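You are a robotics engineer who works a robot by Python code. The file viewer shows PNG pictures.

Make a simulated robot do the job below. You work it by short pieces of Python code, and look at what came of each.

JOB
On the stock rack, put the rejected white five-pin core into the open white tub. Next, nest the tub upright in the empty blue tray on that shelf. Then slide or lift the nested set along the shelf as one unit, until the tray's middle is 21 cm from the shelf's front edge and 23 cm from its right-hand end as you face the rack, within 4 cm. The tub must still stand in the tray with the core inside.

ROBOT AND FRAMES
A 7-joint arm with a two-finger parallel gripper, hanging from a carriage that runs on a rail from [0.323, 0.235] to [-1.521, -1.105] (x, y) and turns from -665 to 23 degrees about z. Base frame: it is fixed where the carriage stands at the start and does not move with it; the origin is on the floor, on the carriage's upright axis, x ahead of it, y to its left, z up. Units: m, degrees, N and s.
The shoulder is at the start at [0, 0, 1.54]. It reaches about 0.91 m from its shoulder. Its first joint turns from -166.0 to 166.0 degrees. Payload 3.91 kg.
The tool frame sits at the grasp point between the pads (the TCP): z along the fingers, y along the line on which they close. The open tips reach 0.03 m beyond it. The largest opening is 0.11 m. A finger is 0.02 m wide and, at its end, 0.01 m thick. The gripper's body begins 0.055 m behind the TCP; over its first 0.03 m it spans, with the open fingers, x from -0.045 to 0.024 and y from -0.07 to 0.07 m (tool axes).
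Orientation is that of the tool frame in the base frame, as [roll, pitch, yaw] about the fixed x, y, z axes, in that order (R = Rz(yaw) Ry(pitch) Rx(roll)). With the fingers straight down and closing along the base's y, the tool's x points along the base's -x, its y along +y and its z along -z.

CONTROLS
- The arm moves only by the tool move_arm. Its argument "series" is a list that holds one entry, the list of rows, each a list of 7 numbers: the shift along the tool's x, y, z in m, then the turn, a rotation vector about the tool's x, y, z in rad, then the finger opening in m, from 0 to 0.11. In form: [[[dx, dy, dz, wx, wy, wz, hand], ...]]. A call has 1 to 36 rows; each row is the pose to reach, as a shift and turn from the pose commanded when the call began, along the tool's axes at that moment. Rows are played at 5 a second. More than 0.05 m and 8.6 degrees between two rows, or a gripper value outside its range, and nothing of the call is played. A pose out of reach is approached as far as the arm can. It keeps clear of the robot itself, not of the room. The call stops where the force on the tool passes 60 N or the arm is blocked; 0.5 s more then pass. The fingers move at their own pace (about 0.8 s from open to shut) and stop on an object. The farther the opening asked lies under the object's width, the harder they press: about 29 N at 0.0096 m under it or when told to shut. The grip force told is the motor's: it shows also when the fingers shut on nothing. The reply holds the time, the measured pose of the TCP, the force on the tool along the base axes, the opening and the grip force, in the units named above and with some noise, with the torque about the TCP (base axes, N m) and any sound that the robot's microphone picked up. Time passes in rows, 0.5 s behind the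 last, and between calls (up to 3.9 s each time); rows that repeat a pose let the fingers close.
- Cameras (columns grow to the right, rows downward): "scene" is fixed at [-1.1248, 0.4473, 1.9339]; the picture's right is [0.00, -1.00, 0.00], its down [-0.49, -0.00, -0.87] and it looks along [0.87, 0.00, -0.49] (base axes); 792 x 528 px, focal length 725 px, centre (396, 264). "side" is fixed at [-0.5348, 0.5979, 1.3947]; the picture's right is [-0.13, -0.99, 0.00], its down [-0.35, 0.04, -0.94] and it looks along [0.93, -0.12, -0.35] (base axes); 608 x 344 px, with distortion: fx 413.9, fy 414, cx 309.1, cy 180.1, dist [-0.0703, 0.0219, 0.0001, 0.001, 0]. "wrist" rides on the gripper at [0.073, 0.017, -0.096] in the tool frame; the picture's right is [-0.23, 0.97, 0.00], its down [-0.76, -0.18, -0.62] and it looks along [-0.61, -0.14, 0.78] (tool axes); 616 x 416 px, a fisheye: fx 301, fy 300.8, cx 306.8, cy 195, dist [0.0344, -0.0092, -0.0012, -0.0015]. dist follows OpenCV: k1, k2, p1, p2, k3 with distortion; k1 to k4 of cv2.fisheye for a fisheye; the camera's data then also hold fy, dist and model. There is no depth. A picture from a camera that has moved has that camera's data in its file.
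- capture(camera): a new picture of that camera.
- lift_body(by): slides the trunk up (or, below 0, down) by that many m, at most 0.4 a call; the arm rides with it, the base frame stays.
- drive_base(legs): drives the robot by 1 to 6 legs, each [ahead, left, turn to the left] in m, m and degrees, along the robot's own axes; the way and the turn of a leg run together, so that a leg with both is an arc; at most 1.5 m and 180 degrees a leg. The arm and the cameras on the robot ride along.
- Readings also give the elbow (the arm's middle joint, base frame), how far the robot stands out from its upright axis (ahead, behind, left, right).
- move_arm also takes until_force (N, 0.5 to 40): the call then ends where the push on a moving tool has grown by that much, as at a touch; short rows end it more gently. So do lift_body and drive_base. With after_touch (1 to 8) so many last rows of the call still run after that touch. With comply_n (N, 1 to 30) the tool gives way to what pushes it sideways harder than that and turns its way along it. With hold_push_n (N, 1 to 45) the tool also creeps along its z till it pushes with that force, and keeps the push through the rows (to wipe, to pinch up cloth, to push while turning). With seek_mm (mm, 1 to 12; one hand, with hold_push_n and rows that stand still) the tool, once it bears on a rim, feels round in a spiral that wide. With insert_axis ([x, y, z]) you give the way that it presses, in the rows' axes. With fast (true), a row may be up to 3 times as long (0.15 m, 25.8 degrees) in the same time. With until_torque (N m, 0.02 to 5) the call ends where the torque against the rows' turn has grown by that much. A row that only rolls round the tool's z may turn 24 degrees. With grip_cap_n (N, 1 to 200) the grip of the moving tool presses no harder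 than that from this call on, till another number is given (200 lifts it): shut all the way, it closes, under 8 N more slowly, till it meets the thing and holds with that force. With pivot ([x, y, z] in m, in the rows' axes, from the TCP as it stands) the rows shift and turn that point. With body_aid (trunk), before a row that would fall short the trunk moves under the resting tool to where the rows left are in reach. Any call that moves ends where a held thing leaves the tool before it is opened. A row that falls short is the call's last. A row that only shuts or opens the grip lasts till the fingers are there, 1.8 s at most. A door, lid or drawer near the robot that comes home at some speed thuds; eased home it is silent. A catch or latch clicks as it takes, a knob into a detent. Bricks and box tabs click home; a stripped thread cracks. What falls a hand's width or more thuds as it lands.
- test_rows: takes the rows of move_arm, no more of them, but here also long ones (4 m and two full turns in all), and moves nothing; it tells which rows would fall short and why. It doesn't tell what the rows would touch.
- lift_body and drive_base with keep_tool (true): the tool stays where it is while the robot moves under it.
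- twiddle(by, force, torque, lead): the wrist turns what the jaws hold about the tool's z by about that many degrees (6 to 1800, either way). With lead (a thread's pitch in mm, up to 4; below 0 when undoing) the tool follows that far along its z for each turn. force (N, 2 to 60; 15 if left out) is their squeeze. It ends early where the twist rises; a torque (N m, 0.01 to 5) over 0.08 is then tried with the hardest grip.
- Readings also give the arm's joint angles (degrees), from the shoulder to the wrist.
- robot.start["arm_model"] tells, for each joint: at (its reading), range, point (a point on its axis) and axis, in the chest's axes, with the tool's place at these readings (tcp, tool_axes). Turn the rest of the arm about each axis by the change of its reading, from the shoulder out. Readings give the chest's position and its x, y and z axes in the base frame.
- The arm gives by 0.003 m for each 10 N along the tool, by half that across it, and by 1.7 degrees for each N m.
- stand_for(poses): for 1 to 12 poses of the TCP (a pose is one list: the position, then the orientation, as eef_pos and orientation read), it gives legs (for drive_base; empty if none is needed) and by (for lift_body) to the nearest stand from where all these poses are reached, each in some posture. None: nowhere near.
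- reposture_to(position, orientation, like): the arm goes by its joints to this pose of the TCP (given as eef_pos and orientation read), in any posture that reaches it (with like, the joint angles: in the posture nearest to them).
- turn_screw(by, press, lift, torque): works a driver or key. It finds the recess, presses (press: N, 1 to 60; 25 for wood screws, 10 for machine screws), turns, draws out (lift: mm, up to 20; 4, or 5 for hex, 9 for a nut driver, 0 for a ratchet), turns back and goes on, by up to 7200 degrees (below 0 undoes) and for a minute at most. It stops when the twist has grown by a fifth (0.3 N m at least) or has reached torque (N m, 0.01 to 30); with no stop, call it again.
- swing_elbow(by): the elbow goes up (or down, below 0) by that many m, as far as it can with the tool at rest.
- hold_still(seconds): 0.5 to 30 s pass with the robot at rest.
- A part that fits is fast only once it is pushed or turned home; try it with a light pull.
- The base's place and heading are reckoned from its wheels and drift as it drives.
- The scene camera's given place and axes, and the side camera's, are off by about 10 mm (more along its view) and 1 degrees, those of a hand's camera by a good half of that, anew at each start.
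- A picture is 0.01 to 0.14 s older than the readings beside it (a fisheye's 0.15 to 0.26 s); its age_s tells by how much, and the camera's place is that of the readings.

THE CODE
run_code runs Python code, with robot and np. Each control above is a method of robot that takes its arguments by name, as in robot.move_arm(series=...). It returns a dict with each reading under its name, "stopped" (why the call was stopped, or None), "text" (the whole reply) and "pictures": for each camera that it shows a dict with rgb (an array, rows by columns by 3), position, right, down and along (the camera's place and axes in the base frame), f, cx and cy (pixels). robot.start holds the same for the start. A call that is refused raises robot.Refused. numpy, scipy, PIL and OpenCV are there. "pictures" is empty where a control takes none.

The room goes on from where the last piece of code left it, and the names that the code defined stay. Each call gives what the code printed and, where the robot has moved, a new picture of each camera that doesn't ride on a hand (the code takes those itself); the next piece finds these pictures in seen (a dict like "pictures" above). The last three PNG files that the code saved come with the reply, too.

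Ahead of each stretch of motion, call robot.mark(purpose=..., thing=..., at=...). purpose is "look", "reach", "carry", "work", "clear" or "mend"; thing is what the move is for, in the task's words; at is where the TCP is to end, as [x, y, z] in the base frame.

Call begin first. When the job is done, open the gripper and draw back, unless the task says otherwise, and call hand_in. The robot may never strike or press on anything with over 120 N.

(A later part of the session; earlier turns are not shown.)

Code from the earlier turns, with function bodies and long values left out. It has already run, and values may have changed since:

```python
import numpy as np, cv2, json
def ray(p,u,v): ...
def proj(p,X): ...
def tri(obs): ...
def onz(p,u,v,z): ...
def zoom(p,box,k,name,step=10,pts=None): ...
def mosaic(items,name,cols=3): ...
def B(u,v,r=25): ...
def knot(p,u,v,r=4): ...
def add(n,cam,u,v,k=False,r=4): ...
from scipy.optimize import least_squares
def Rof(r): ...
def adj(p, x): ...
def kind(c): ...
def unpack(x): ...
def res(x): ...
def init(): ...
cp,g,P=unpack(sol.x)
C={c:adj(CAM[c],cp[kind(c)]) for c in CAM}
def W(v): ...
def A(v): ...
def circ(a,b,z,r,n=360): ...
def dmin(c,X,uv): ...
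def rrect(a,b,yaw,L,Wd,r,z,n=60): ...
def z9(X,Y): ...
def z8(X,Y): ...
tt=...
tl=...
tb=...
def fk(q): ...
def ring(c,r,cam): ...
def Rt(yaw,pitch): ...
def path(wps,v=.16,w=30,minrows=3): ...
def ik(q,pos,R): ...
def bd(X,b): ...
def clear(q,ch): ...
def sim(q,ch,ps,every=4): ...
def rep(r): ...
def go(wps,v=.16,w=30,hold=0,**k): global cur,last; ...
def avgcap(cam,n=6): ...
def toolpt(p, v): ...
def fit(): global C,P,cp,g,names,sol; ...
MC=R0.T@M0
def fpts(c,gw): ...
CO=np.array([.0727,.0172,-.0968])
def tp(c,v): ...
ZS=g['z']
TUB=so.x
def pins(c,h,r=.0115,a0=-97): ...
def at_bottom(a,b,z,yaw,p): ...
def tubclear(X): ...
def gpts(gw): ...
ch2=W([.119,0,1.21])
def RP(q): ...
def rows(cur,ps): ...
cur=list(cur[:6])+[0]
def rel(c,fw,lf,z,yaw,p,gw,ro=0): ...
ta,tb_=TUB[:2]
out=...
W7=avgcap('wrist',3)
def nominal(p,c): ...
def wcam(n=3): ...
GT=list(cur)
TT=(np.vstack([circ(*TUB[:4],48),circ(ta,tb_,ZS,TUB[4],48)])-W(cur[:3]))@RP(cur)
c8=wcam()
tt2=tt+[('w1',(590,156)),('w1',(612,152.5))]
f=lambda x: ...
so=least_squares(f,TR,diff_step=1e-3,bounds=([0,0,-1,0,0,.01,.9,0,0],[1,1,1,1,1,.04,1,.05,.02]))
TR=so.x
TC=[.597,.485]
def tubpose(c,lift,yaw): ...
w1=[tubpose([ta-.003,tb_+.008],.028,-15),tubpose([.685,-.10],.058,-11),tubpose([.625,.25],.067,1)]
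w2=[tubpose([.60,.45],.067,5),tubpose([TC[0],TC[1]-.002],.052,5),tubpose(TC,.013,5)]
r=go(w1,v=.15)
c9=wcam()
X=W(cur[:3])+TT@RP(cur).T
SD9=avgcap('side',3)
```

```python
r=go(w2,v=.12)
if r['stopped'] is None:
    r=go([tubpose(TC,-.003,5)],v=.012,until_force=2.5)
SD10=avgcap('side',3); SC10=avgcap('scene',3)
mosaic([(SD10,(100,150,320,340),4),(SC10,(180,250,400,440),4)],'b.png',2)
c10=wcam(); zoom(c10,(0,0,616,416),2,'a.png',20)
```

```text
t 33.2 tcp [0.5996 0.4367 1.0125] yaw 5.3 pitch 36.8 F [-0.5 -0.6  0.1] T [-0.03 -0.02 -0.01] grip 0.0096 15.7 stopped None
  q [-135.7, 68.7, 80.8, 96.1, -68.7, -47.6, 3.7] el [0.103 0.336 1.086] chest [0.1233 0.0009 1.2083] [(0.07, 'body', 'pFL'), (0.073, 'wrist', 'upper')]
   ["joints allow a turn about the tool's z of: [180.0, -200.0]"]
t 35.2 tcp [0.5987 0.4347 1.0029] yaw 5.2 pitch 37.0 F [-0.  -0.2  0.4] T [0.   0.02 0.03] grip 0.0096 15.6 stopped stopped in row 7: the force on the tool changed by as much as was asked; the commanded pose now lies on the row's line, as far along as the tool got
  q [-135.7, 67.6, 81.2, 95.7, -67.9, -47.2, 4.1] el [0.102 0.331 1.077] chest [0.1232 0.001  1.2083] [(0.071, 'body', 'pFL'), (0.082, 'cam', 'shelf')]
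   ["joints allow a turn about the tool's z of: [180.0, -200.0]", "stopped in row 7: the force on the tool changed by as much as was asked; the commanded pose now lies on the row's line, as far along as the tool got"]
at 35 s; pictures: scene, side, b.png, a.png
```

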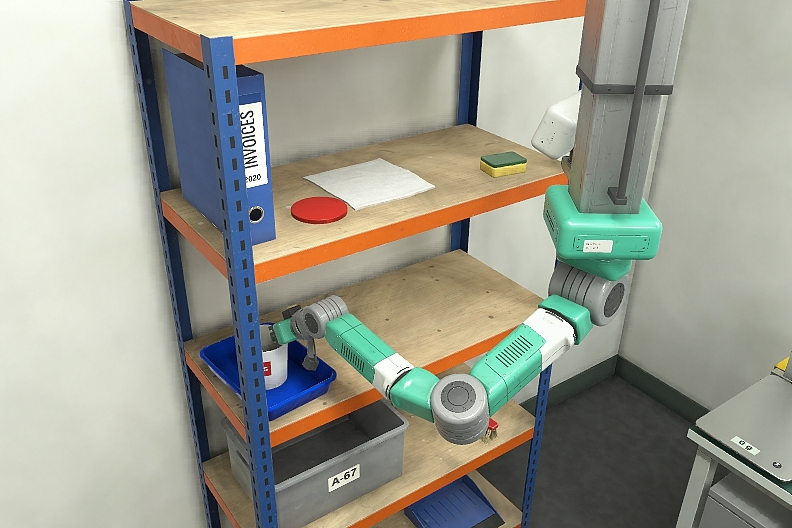

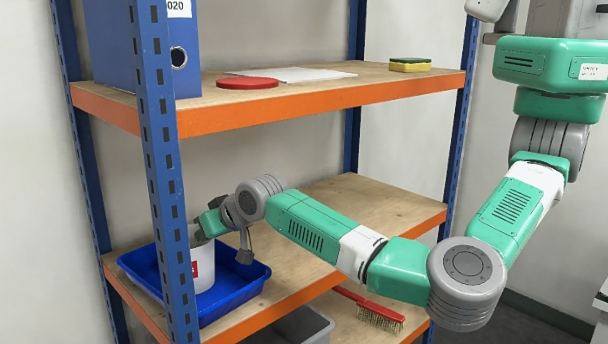

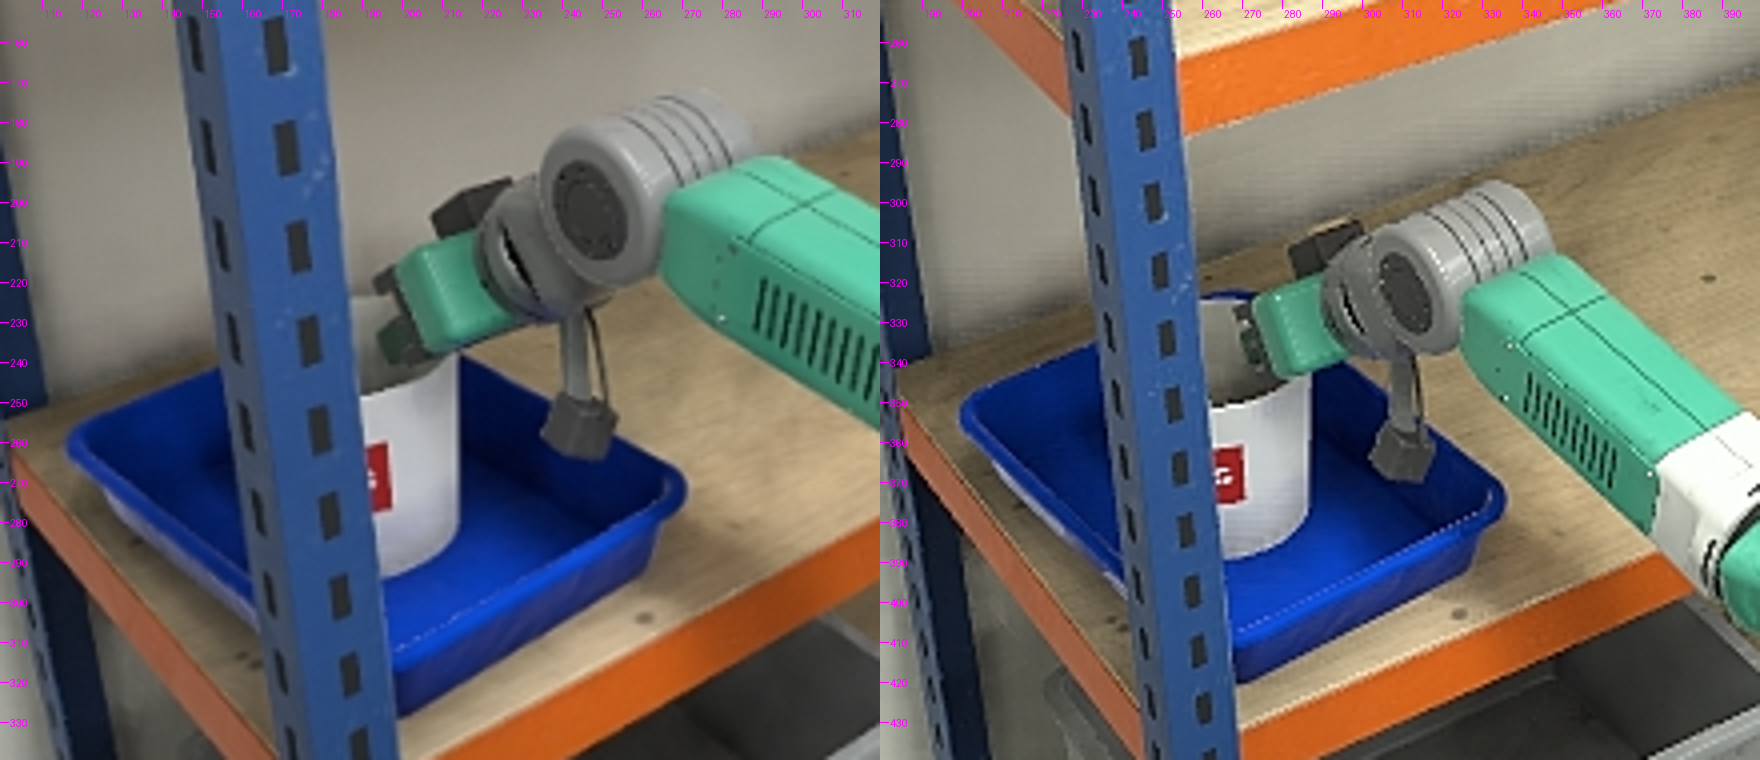

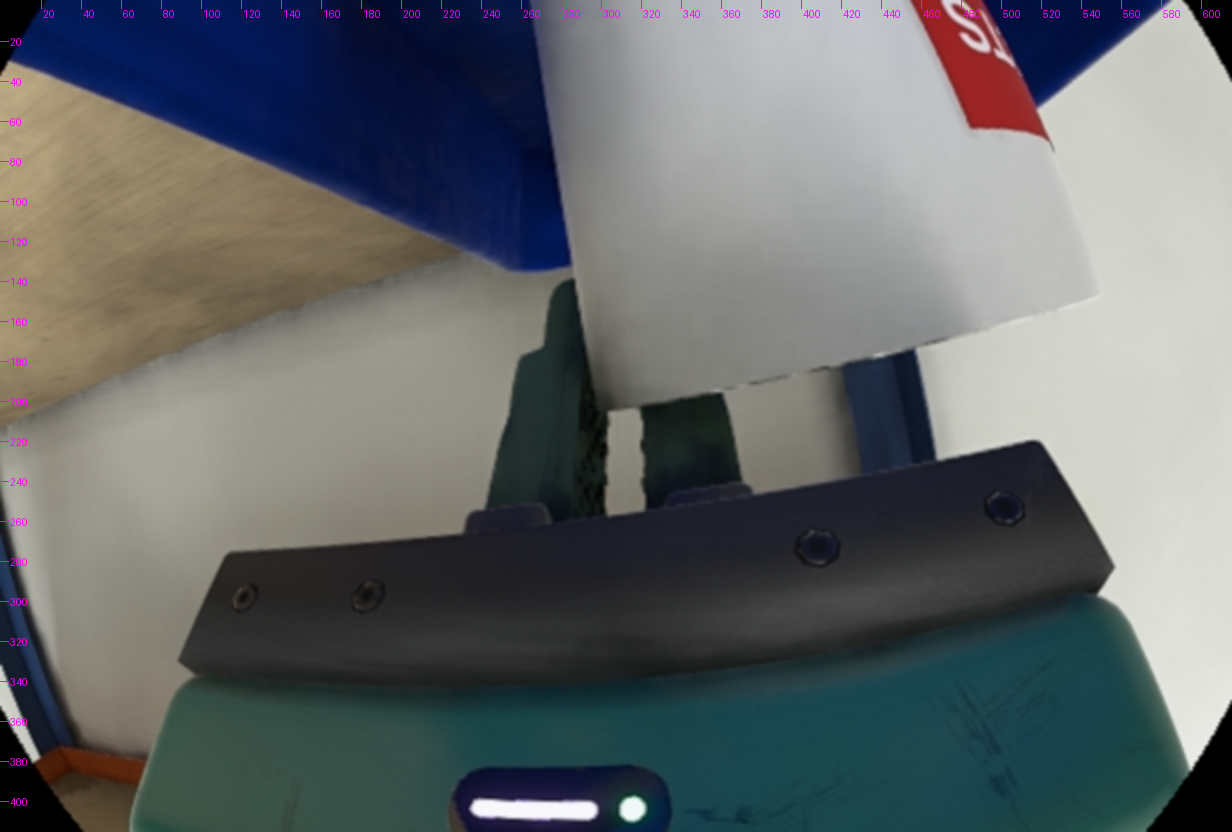

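```python
cur[2]=1.003
def sim(q,ch,ps,every=4):
    for i,p_ in enumerate(ps):
        q=ik(q,W(p_[:3])-ch,RP(p_)); c,pts=clear(q,ch)
        if i%every==0 or i==len(ps)-1: print(i,np.round(p_,3),q.round(0),'el',pts[3].round(2),'wr',pts[5].round(2),c)
    return q
ta,tb_=TC; TUB[:3]=ta,tb_,1.006
ty=np.degrees(TR[2]); TRC=[TR[0]-.002,TR[1]]
up=[rel(cur,-.002,0,1.022,5,39,.032,3.6),rel(cur,-.004,-.004,1.045,5,44,.032,4)]
def traypose(c,yaw,z=.949,gw=0,fw=-.06): return rel(c,fw,-.0965,z,yaw,60,gw,8)
tog=[rel(cur,-.03,-.038,1.035,5,48,.034,6),traypose(TRC,ty,.995,.036,-.066),traypose(TRC,ty,.949,.034)]
GOAL=[.4297+.21,-.2945+.23]
ps=np.vstack([path([cur]+up,v=.08),path([up[-1]]+tog,v=.09)]); q=sim(r['joint angles'],ch2,ps,2)
print([float(round(tubclear(W(q_[:3])+gpts(.034)@RP(q_).T),3)) for q_ in ps])
sim(q,ch2,path([tog[-1],traypose(GOAL,0)]),4)
robot.mark(purpose='clear',thing='white tub',at=W(up[-1][:3]).tolist())
cur[5]=.03; r=robot.move_arm(series=[rows(cur,[cur])]); rep(r)
r=go(up,v=.08)
c11=wcam(); zoom(c11,(0,0,616,416),2,'a.png',20,proj(c11,np.vstack([rrect(*TR[:7],n=4),circ(*TUB[:4],40)])))
```

```text
0 [ 0.596  0.436  1.008  5.    37.334  0.011  3.6  ] [-136.   68.   81.   96.  -69.  -48.    4.] el [0.1  0.33 1.08] wr [0.43 0.41 1.13] [(0.069, 'body', 'pFL'), (0.077, 'wrist', 'upper')]
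2 [ 0.594  0.435  1.031  5.    40.589  0.032  3.679] [-134.   72.   80.   96.  -71.  -52.    2.] el [0.11 0.34 1.11] wr [0.44 0.41 1.16] [(0.045, 'wrist', 'upper'), (0.047, 'fore', 'upper')]
4 [ 0.593  0.431  1.045  5.    44.     0.032  4.   ] [-133.   75.   79.   96.  -72.  -56.    0.] el [0.11 0.35 1.12] wr [0.45 0.41 1.19] [(0.022, 'wrist', 'upper'), (0.024, 'fore', 'upper')]
6 [ 0.585  0.414  1.043  5.    45.052  0.033  4.805] [-135.   75.   80.  100.  -69.  -57.   -3.] el [0.1  0.35 1.12] wr [0.44 0.39 1.19] [(0.021, 'wrist', 'upper'), (0.023, 'fore', 'upper')]
8 [ 0.566  0.393  1.033  5.008 48.866  0.034  6.229] [-137.   76.   82.  106.  -67.  -61.   -8.] el [0.09 0.35 1.13] wr [0.43 0.36 1.19] [(0.023, 'wrist', 'upper'), (0.025, 'fore', 'upper')]
10 [ 0.538  0.384  1.011  5.238 57.372  0.036  7.644] [-138.   78.   85.  109.  -67.  -67.  -11.] el [0.09 0.35 1.14] wr [0.43 0.35 1.18] [(0.027, 'wrist', 'upper'), (0.029, 'fore', 'upper')]
12 [ 0.53   0.382  0.983  5.323 60.     0.036  8.   ] [-138.   77.   88.  109.  -65.  -68.  -11.] el [0.08 0.35 1.13] wr [0.43 0.35 1.16] [(0.05, 'wrist', 'upper'), (0.052, 'fore', 'upper')]
14 [ 0.534  0.382  0.955  5.323 60.     0.034  8.   ] [-137.   75.   91.  107.  -62.  -66.  -11.] el [0.09 0.34 1.12] wr [0.43 0.35 1.13] [(0.078, 'wrist', 'upper'), (0.08, 'fore', 'upper')]
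15 [ 0.536  0.383  0.949  5.323 60.     0.034  8.   ] [-137.   74.   91.  107.  -61.  -65.  -11.] el [0.09 0.34 1.11] wr [0.44 0.35 1.12] [(0.076, 'body', 'shelf'), (0.082, 'cam', 'shelf')]
[0.011, 0.011, 0.011, 0.014, 0.017, 0.019, 0.011, 0.007, 0.01, 0.015, 0.025, 0.032, 0.033, 0.033, 0.032, 0.027]
0 [ 0.537  0.373  0.949  5.224 60.     0.033  8.   ] [-137.   74.   91.  108.  -61.  -66.  -12.] el [0.09 0.34 1.11] wr [0.44 0.34 1.12] [(0.076, 'body', 'shelf'), (0.082, 'cam', 'shelf')]
4 [ 0.545  0.262  0.949  4.14  60.     0.026  8.   ] [-133.   73.   94.  121.  -52.  -73.  -29.] el [0.12 0.34 1.1 ] wr [0.45 0.23 1.12] [(0.076, 'body', 'shelf'), (0.081, 'cam', 'shelf')]
8 [ 0.555  0.141  0.949  2.957 60.     0.019  8.   ] [-121.   70.   96.  130.  -44.  -84.  -45.] el [0.19 0.33 1.08] wr [0.45 0.11 1.12] [(0.076, 'body', 'shelf'), (0.081, 'cam', 'shelf')]
12 [ 0.565  0.02   0.949  1.774 60.     0.011  8.   ] [-102.   67.   95.  132.  -39.  -95.  -59.] el [0.28 0.28 1.07] wr [ 0.46 -0.01  1.12] [(0.076, 'body', 'shelf'), (0.081, 'cam', 'shelf')]
16 [ 0.575 -0.101  0.949  0.591 60.     0.004  8.   ] [ -81.   65.   91.  126.  -37. -103.  -70.] el [0.37 0.2  1.06] wr [ 0.47 -0.13  1.12] [(0.076, 'body', 'shelf'), (0.081, 'cam', 'shelf')]
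19 [ 0.58  -0.161  0.949  0.    60.     0.     8.   ] [ -70.   65.   89.  121.  -36. -105.  -74.] el [0.41 0.15 1.06] wr [ 0.48 -0.19  1.12] [(0.032, 'wrist', 'pFR'), (0.034, 'fore', 'pFR')]
t 35.7 tcp [0.5988 0.4348 1.0028] yaw 5.2 pitch 37.0 F [0.3 0.1 0.3] T [-0.01 -0.    0.02] grip 0.0304 0.0 stopped None
  q [-135.7, 67.7, 81.2, 95.7, -67.9, -47.2, 4.1] el [0.102 0.331 1.077] chest [0.1232 0.001  1.2083] [(0.07, 'body', 'pFL'), (0.082, 'wrist', 'upper')]
   ['mean force: [0.12, -0.06, 0.55]', "joints allow a turn about the tool's z of: [180.0, -200.0]"]
t 37.2 tcp [0.5979 0.4316 1.0461] yaw 5.0 pitch 43.6 F [-1.2  0.6 -0.4] T [-0.    0.01  0.02] grip 0.0304 0.2 stopped None
  q [-133.3, 74.3, 78.3, 96.1, -71.5, -56.6, 0.5] el [0.114 0.347 1.121] chest [0.1231 0.0009 1.2083] [(0.022, 'wrist', 'upper'), (0.024, 'fore', 'upper')]
   ["joints allow a turn about the tool's z of: [170.0, -190.0]"]
at 37 s; pictures: scene, side, a.png
```

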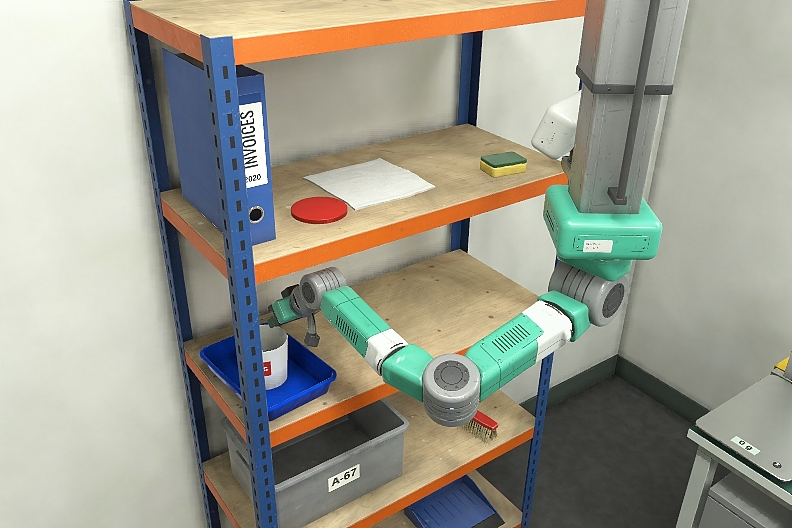

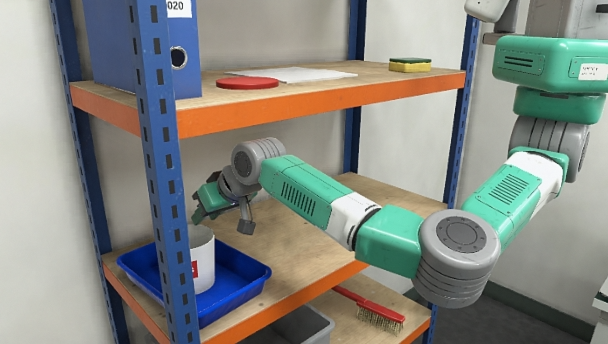

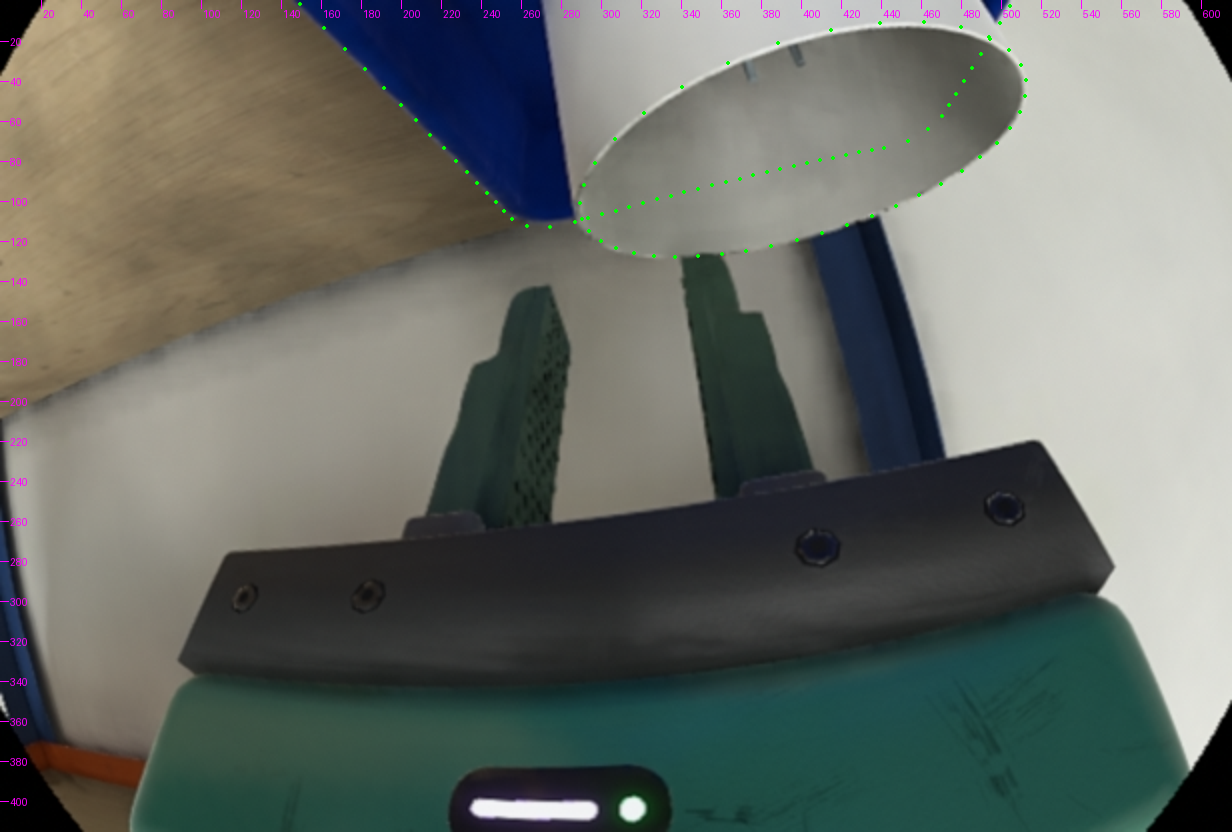

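```python
TRC=[TR[0]-.003,TR[1]+.001]
tog=[rel(cur,-.032,-.040,1.040,5,46,.034,6),traypose(TRC,ty,.995,.036,-.068),traypose(TRC,ty,.949,.034)]
ps=path([cur]+tog,v=.1); print([float(round(tubclear(W(q_[:3])+gpts(.034)@RP(q_).T),3)) for q_ in ps])
robot.mark(purpose='reach',thing='blue tray',at=W(tog[-1][:3]).tolist())
r=go(tog,v=.1)
c12=wcam(); zoom(c12,(0,0,616,416),2,'a.png',20,proj(c12,np.vstack([rrect(*TRC,*TR[2:7],n=4),circ(*TUB[:4],40)])))
SD10=avgcap('side',3); SC10=avgcap('scene',3)
mosaic([(SD10,(170,190,320,340),6),(SC10,(240,290,390,440),6)],'b.png',2)
```

```text
[0.018, 0.012, 0.013, 0.018, 0.021, 0.03, 0.034, 0.034, 0.032, 0.027]
t 39.7 tcp [0.5383 0.3849 0.9493] yaw 5.3 pitch 59.0 F [ 0.3  0.2 -0.1] T [0.01 0.01 0.  ] grip 0.0335 0.1 stopped None
  q [-137.5, 74.3, 90.7, 106.8, -61.5, -65.5, -10.6] el [0.092 0.344 1.113] chest [0.1232 0.0008 1.2081] [(0.076, 'body', 'shelf'), (0.082, 'cam', 'shelf')]
   ["joints allow a turn about the tool's z of: [200.0, -200.0]"]
at 40 s; pictures: scene, side, a.png, b.png
```

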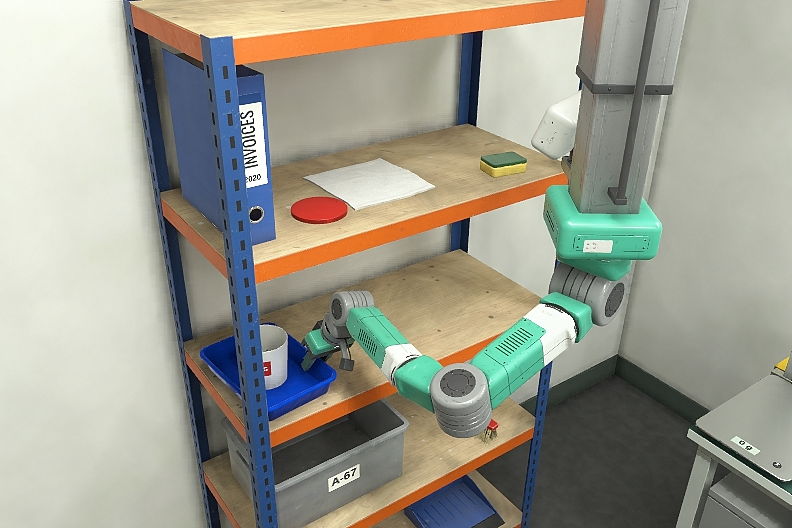

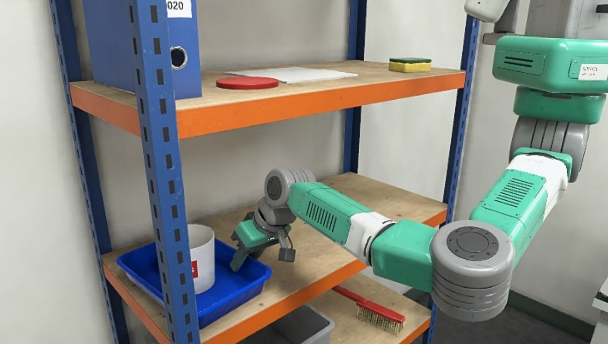

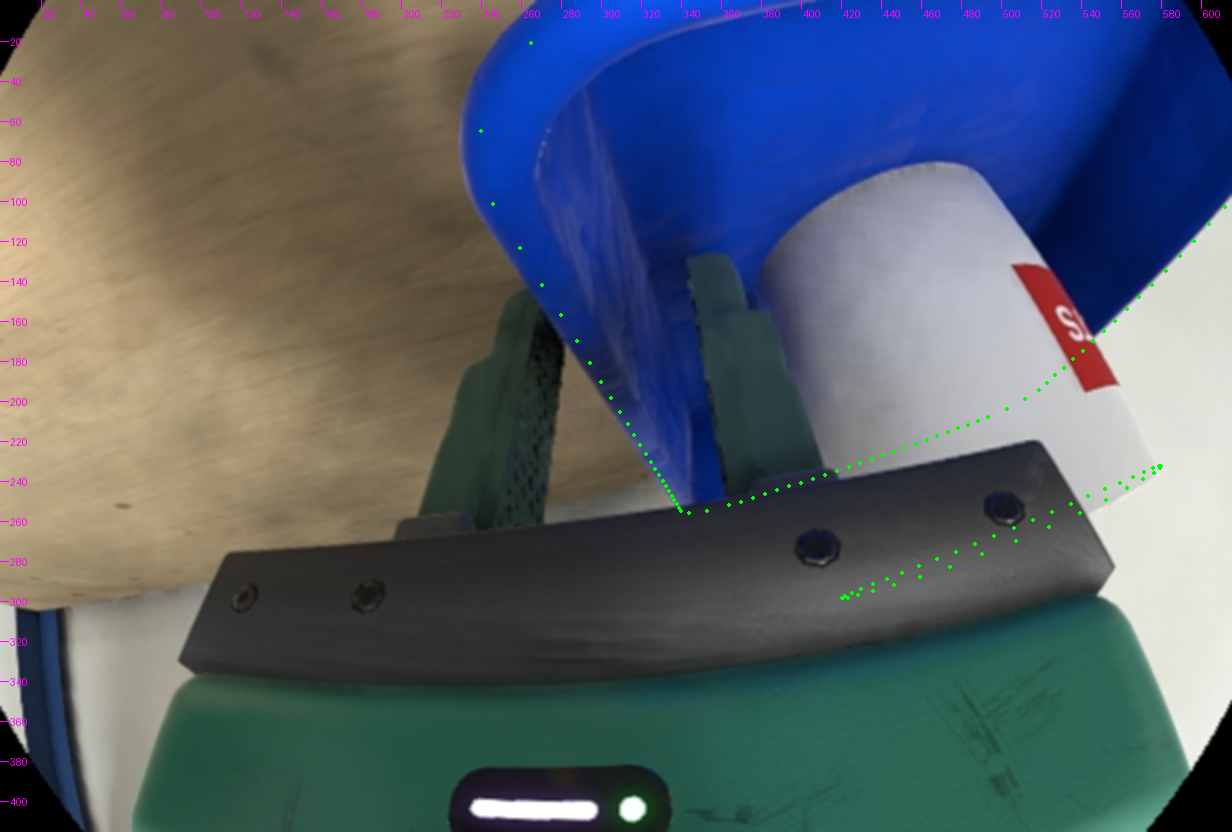

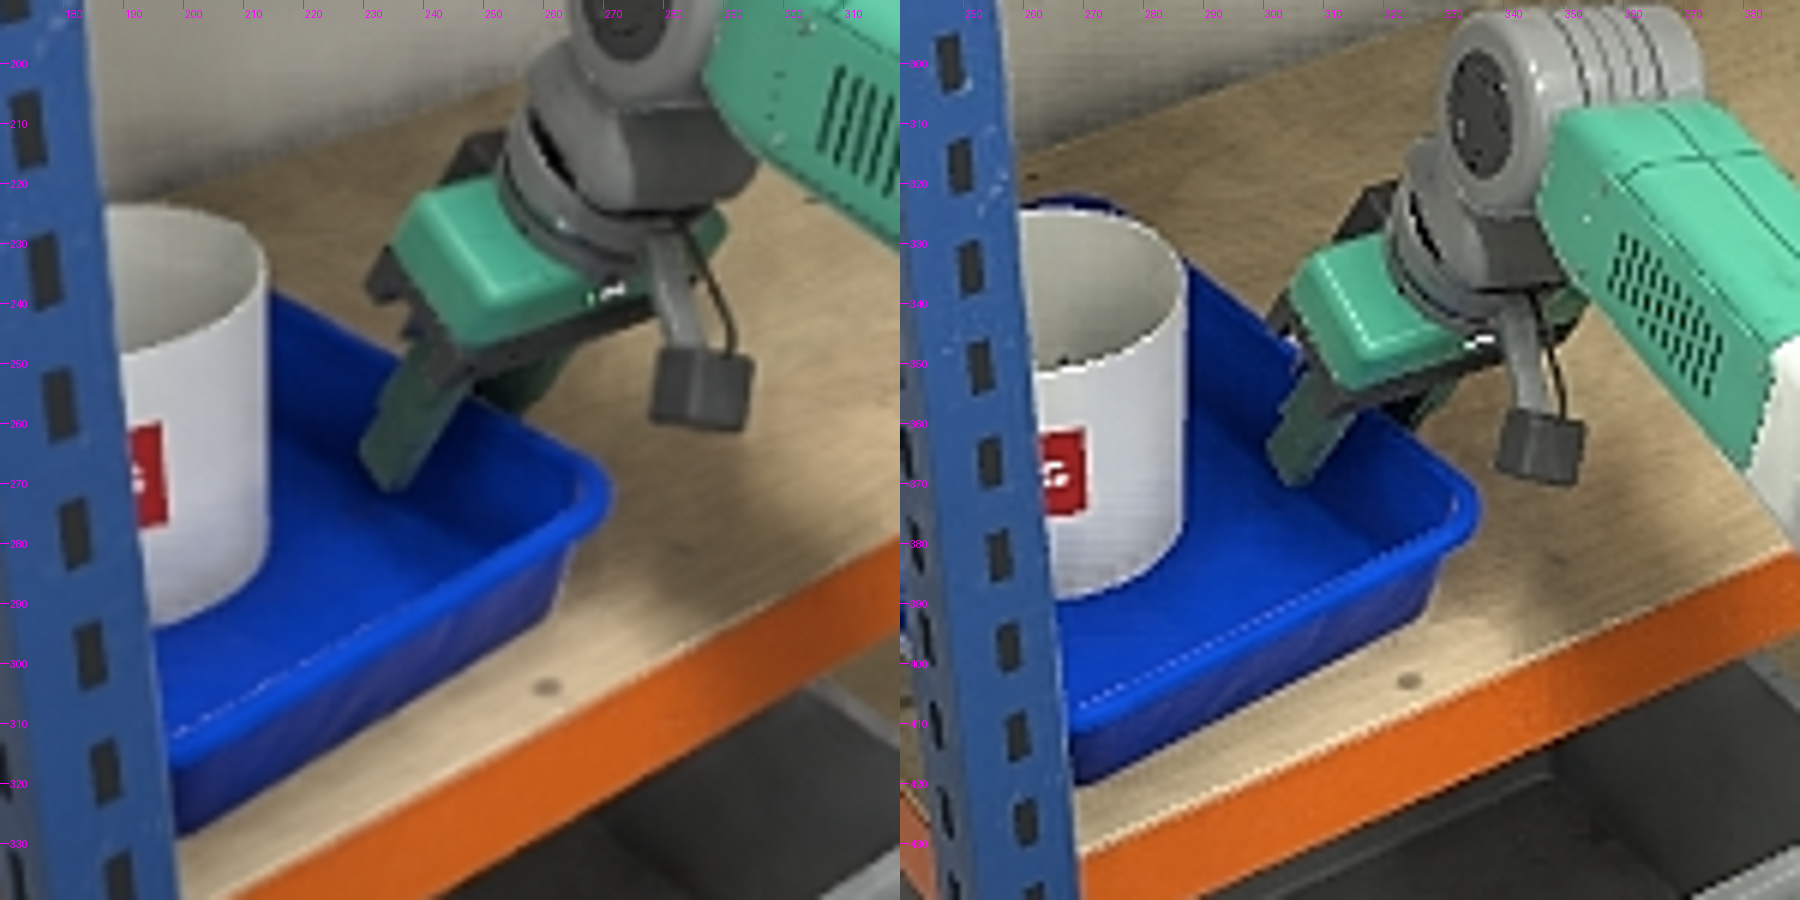

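```python
cur[5]=0; r=robot.move_arm(series=[rows(cur,[cur,cur])],grip_cap_n=18); rep(r)
c13=wcam(); zoom(c13,(0,0,616,416),2,'a.png',20,proj(c13,np.vstack([rrect(*TRC,*TR[2:7],n=4),circ(*TUB[:4],40)])))
SD10=avgcap('side',3); SC10=avgcap('scene',3); X=rrect(*TR[:7],n=4)
mosaic([(SD10,(100,190,320,340),4,proj(C['sd'],X)),(SC10,(180,290,400,440),4,proj(C['sc'],X))],'b.png',2)
```

```text
t 41.5 tcp [0.5363 0.3848 0.9495] yaw 5.5 pitch 58.7 F [ 0.9 -0.3  0.6] T [ 0.42 -0.03  0.  ] grip 0.0102 15.7 stopped None
  q [-137.5, 74.4, 90.8, 107.2, -60.8, -65.7, -11.0] el [0.091 0.344 1.111] chest [0.1233 0.0011 1.2081] [(0.076, 'body', 'shelf'), (0.083, 'cam', 'shelf')]
   ['mean force: [-0.25, -0.17, 0.29]', "joints allow a turn about the tool's z of: [200.0, -200.0]"]
at 42 s; pictures: scene, side, a.png, b.png
```

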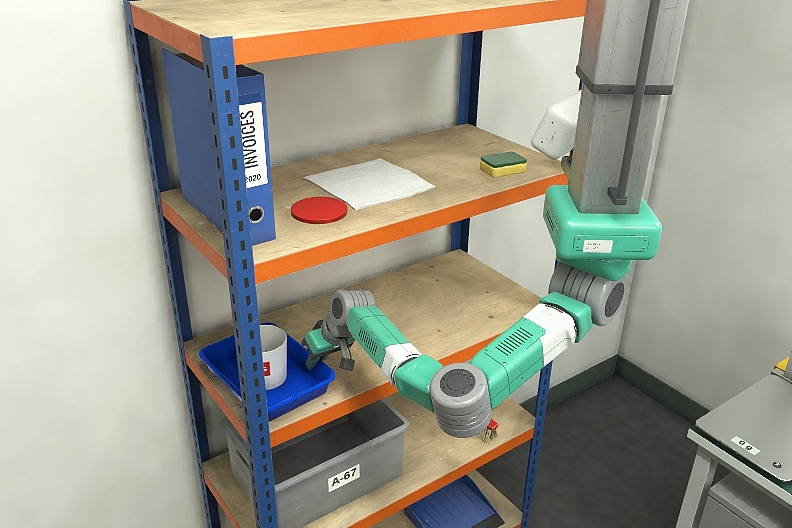

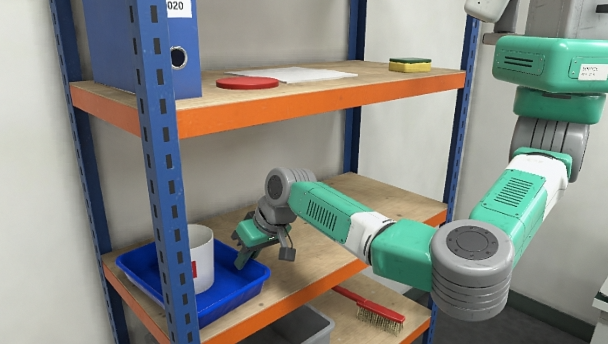

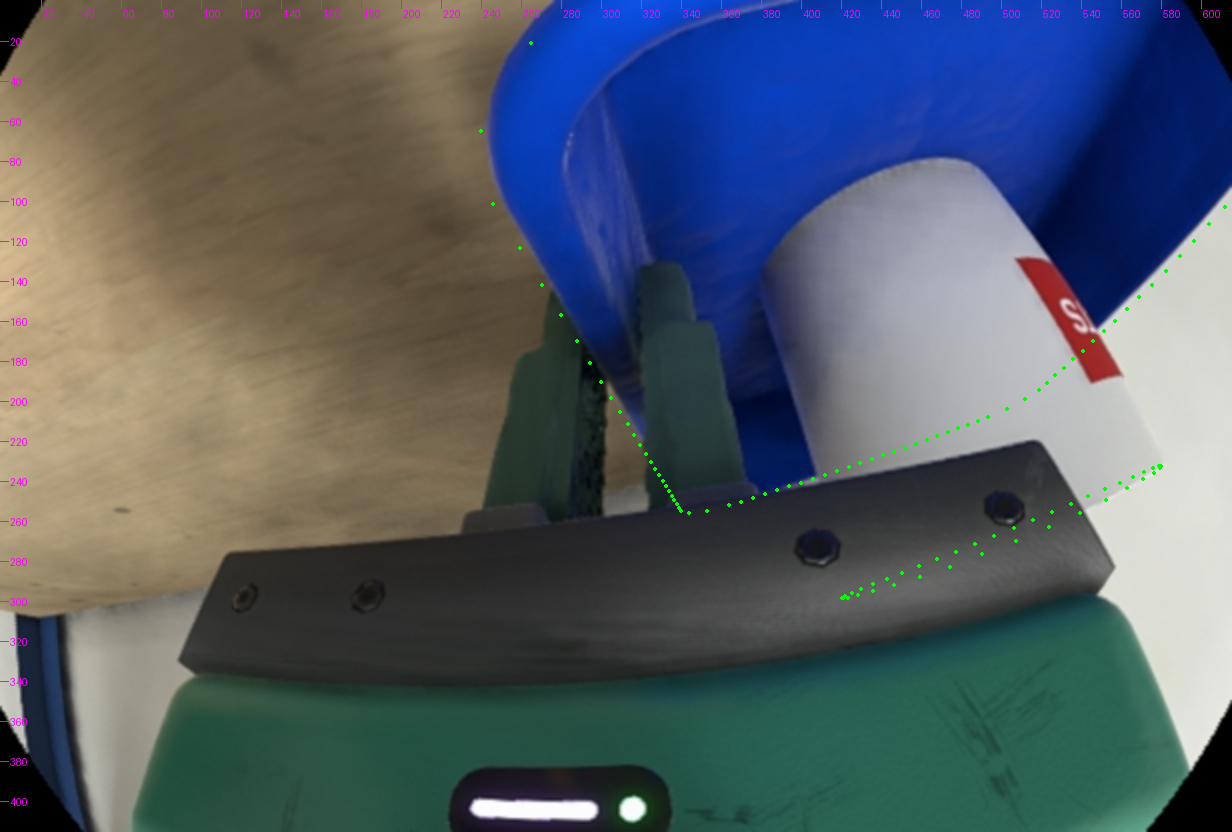

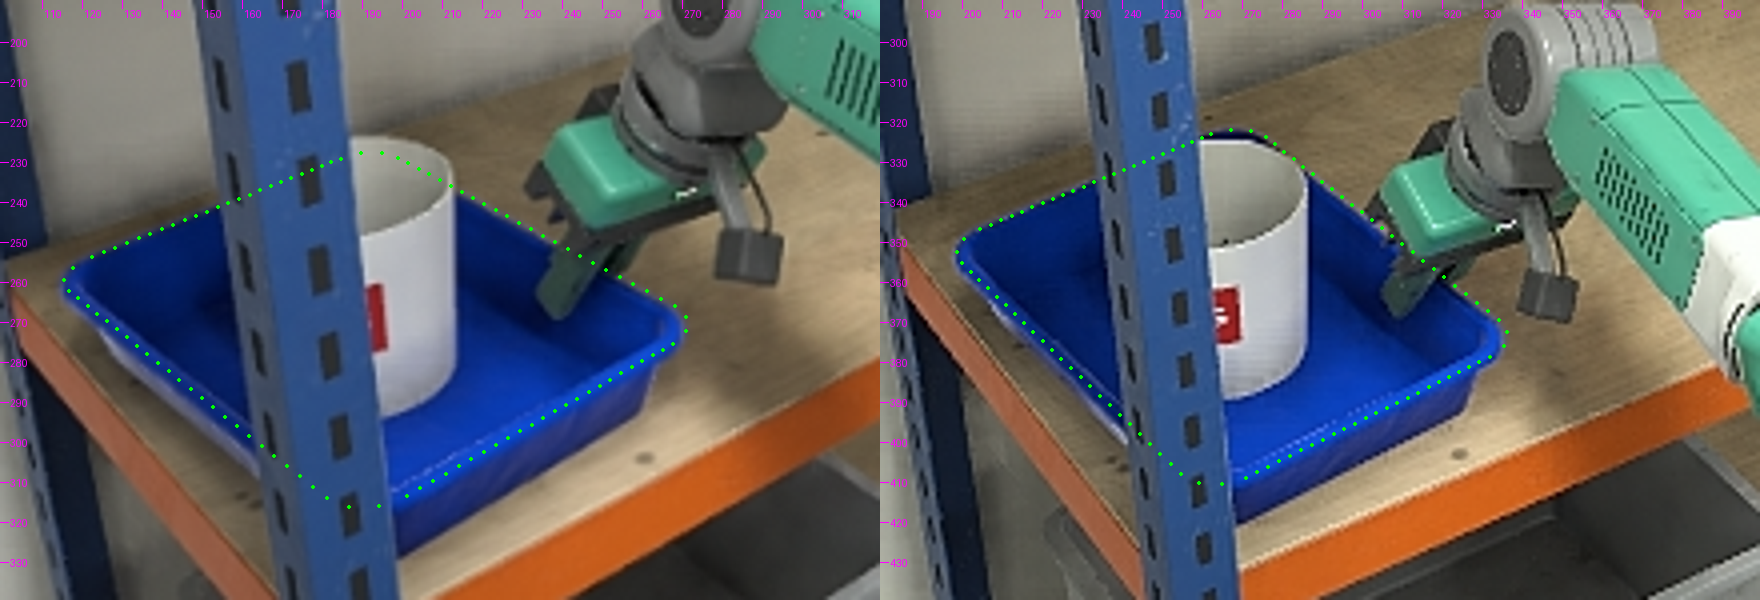

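```python
end=rel(GOAL,-.060,-.099,.949,0,60,0,9)
robot.mark(purpose='carry',thing='nested set: blue tray with tub and core',at=W(end[:3]).tolist())
n=30; t=np.arange(1,n+1); vel=np.minimum(1,np.minimum(t,n+1-t)/6.); u=np.cumsum(vel)/vel.sum()
ps=np.array(cur)+u[:,None]*(np.array(end)-np.array(cur))
r=robot.move_arm(series=[rows(cur,ps)]); cur=list(end); rep(r)
c14=wcam(); X=rrect(*GOAL,0,*TR[3:7],n=4); zoom(c14,(0,0,616,416),2,'a.png',20,proj(c14,X))
SD10=avgcap('side',3); SC10=avgcap('scene',3)
mosaic([(SD10,(250,120,470,270),4,proj(C['sd'],X)),(SC10,(340,210,560,360),4,proj(C['sc'],X))],'b.png',2)
```

```text
t 47.8 tcp [ 0.5842 -0.1641  0.9493] yaw 0.1 pitch 58.6 F [-0.3  0.7  2.1] T [0.36 0.09 0.04] grip 0.0099 17.3 stopped None
  q [-68.1, 68.2, 90.7, 119.6, -38.7, -105.2, -76.3] el [0.421 0.146 1.074] chest [0.1236 0.     1.2098] [(0.024, 'wrist', 'pFR'), (0.026, 'fore', 'pFR')]
   ["joints allow a turn about the tool's z of: [220.0, -110.0]"]
at 48 s; pictures: scene, side, a.png, b.png
```

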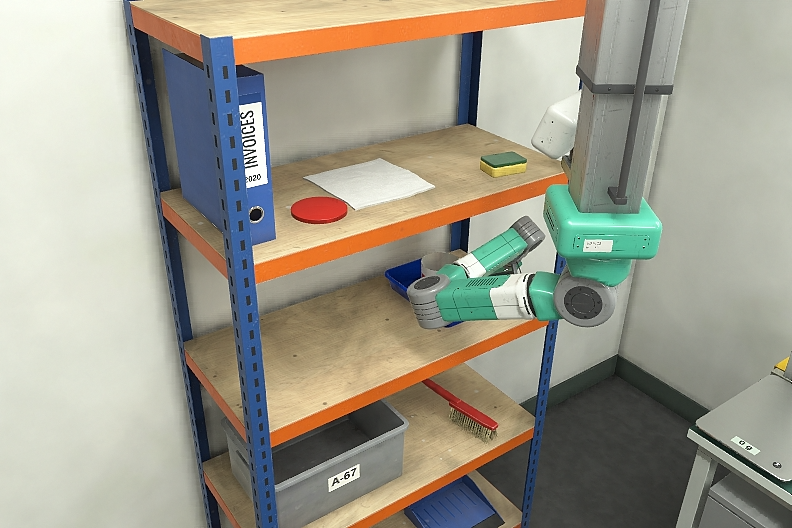

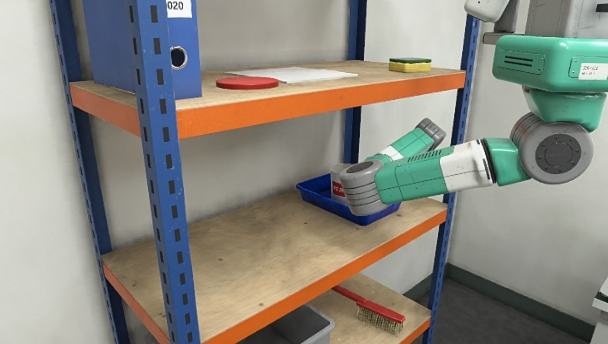

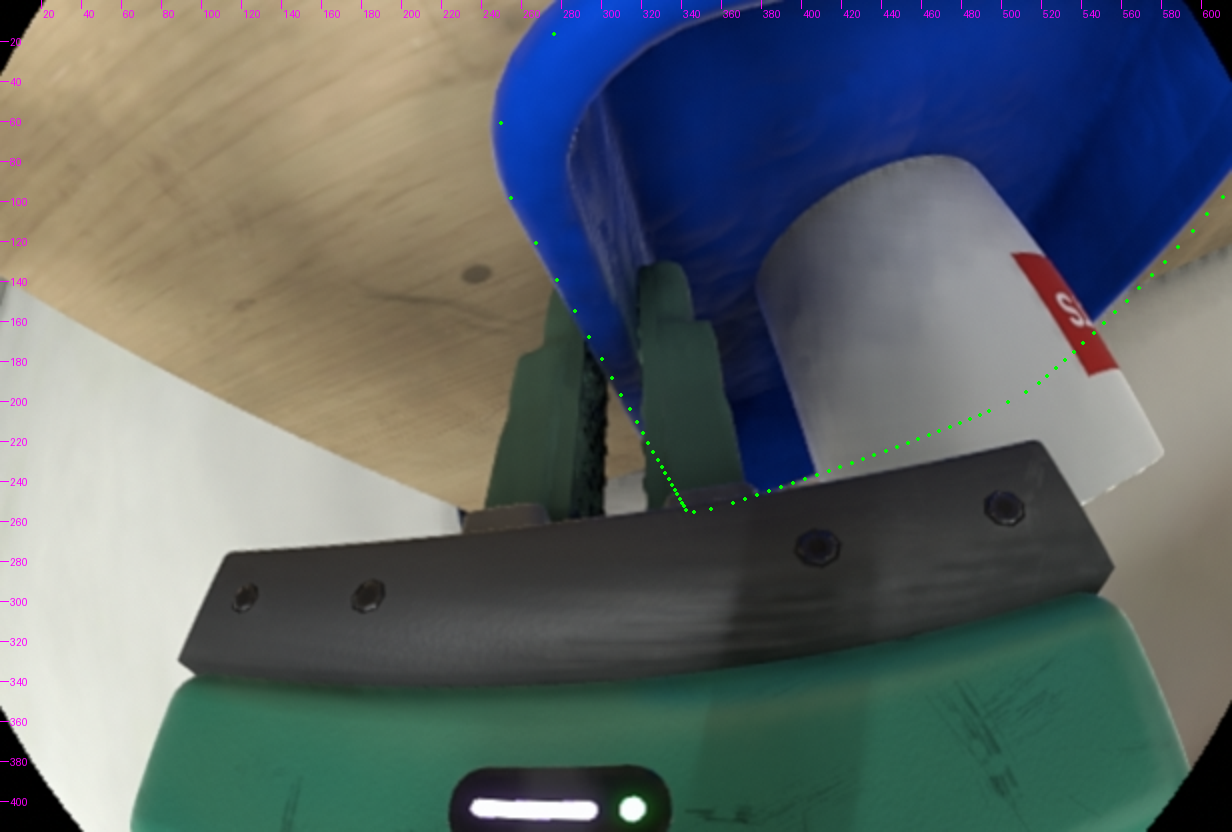

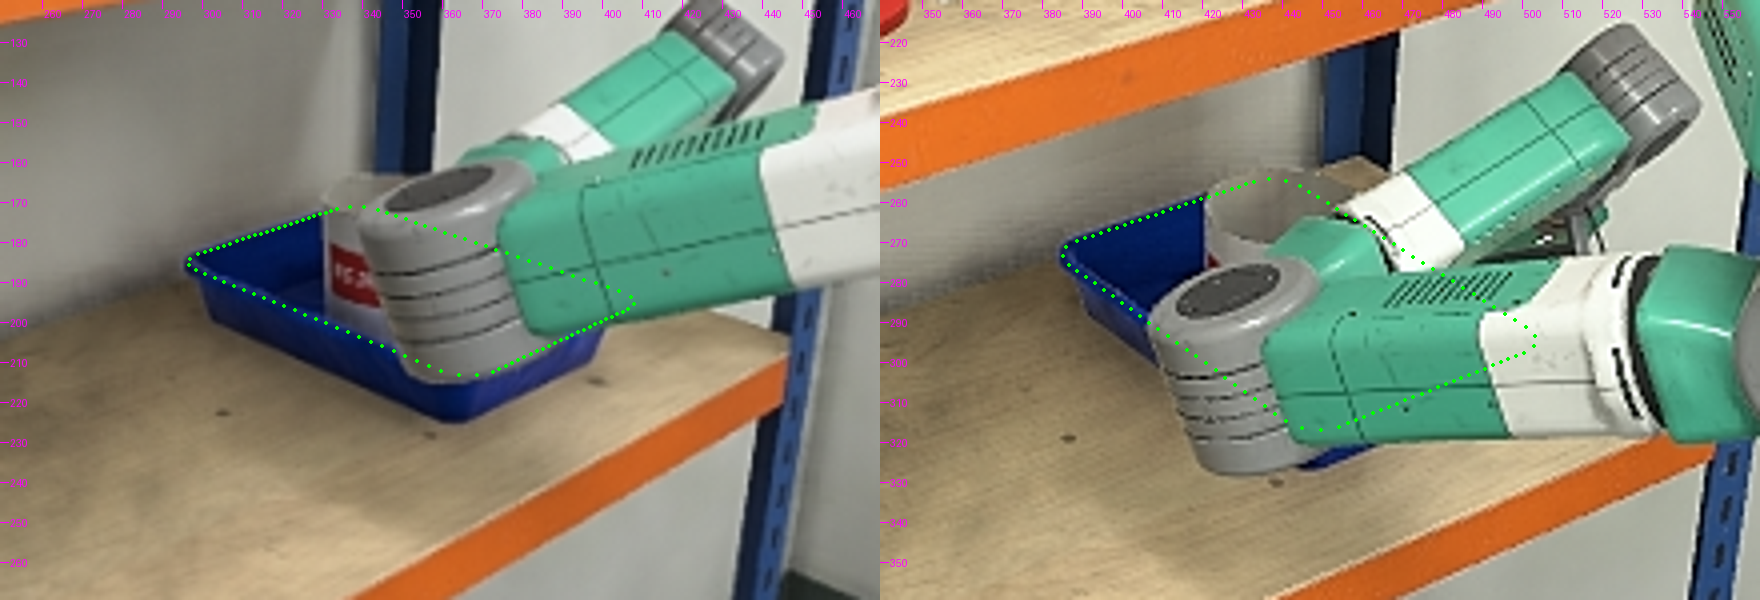

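```python
outp=[[.570,-.166,.982,0,58,.036,7],[.535,-.150,1.005,0,53,.05,0]]
sim(r['joint angles'],ch2,path([cur]+outp,v=.1),1)
robot.mark(purpose='clear',thing='nested set: blue tray with tub and core',at=W([.335,-.15,1.005]).tolist())
cur[5]=.034; r=robot.move_arm(series=[rows(cur,[cur])]); rep(r)
r=go(outp,v=.1)
if r['stopped'] is None:
    r=robot.drive_base(legs=[[float(-.2*np.cos(np.radians(36))),float(-.2*np.sin(np.radians(36))),0]]); rep(r); cur[0]-=.2
c15=wcam(); X=rrect(*GOAL,0,*TR[3:7],n=4); zoom(c15,(0,0,616,416),2,'a.png',20,proj(c15,X))
SDF=avgcap('side',4); SCF=avgcap('scene',4)
mosaic([(SDF,(280,140,460,260),5,proj(C['sd'],X)),(SCF,(375,230,555,350),5,proj(C['sc'],X))],'b.png',2)
```

```text
0 [ 0.579 -0.165  0.956  0.    59.735  0.009  8.826] [ -68.   68.   90.  121.  -39. -105.  -76.] el [0.42 0.15 1.08] wr [ 0.48 -0.19  1.13] [(0.025, 'wrist', 'pFR'), (0.027, 'fore', 'pFR')]
1 [ 0.576 -0.166  0.97   0.    59.017  0.025  8.124] [ -68.   69.   89.  122.  -40. -106.  -77.] el [0.42 0.15 1.08] wr [ 0.47 -0.19  1.14] [(0.026, 'wrist', 'pFR'), (0.028, 'fore', 'pFR')]
2 [ 0.568 -0.166  0.985  0.    57.586  0.039  6.518] [ -69.   69.   87.  125.  -40. -107.  -78.] el [0.42 0.15 1.08] wr [ 0.46 -0.19  1.16] [(0.031, 'wrist', 'pFR'), (0.033, 'body', 'pFR')]
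3 [ 0.554 -0.16   0.997  0.    55.575  0.047  3.796] [ -72.   68.   87.  130.  -39. -107.  -80.] el [0.41 0.16 1.08] wr [ 0.44 -0.17  1.17] [(0.029, 'body', 'pFR'), (0.043, 'wrist', 'upper')]
4 [ 0.542 -0.154  1.003  0.    53.913  0.05   1.359] [ -74.   68.   87.  134.  -37. -106.  -81.] el [0.4  0.18 1.08] wr [ 0.42 -0.16  1.17] [(0.036, 'body', 'pFR'), (0.041, 'wrist', 'upper')]
5 [ 0.535 -0.15   1.005  0.    53.     0.05   0.   ] [ -76.   67.   88.  136.  -36. -106.  -82.] el [0.39 0.18 1.07] wr [ 0.41 -0.15  1.17] [(0.041, 'body', 'pFR'), (0.042, 'wrist', 'upper')]
t 48.6 tcp [ 0.5839 -0.164   0.9492] yaw 0.2 pitch 58.7 F [ 0.  -0.1 -1.2] T [-0.    0.01  0.  ] grip 0.0342 0.0 stopped None
  q [-68.6, 67.8, 90.6, 120.0, -38.5, -104.6, -76.4] el [0.42  0.147 1.072] chest [0.1235 0.     1.2098] [(0.027, 'wrist', 'pFR'), (0.029, 'fore', 'pFR')]
   ['mean force: [-0.28, 0.17, 0.98]', "joints allow a turn about the tool's z of: [220.0, -110.0]"]
t 50.1 tcp [ 0.5391 -0.1494  1.0051] yaw 0.1 pitch 53.0 F [-0.9  0.1  0.7] T [ 0.02 -0.01 -0.01] grip 0.0501 0.1 stopped None
  q [-76.1, 74.5, 90.8, 136.2, -40.8, -101.5, -87.8] el [0.406 0.191 1.111] chest [0.1216 0.0001 1.207 ] [(0.041, 'body', 'pFR'), (0.043, 'wrist', 'upper')]
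   ["joints allow a turn about the tool's z of: [150.0, -100.0]"]
t 51.9 tcp [ 0.3392 -0.1494  1.0044] yaw 0.2 pitch 53.0 F [-0.9  0.1 -0.8] T [-0.01 -0.01  0.01] grip 0.0501 0.0 stopped None
  q [-76.1, 74.6, 90.8, 136.1, -40.9, -101.5, -87.8] el [0.209 0.191 1.114] chest [-0.0765 -0.0008  1.2081] [(0.093, 'body', 'pFR'), (0.156, 'wrist', 'pFR')]
at 52 s; pictures: scene, side, a.png, b.png
```

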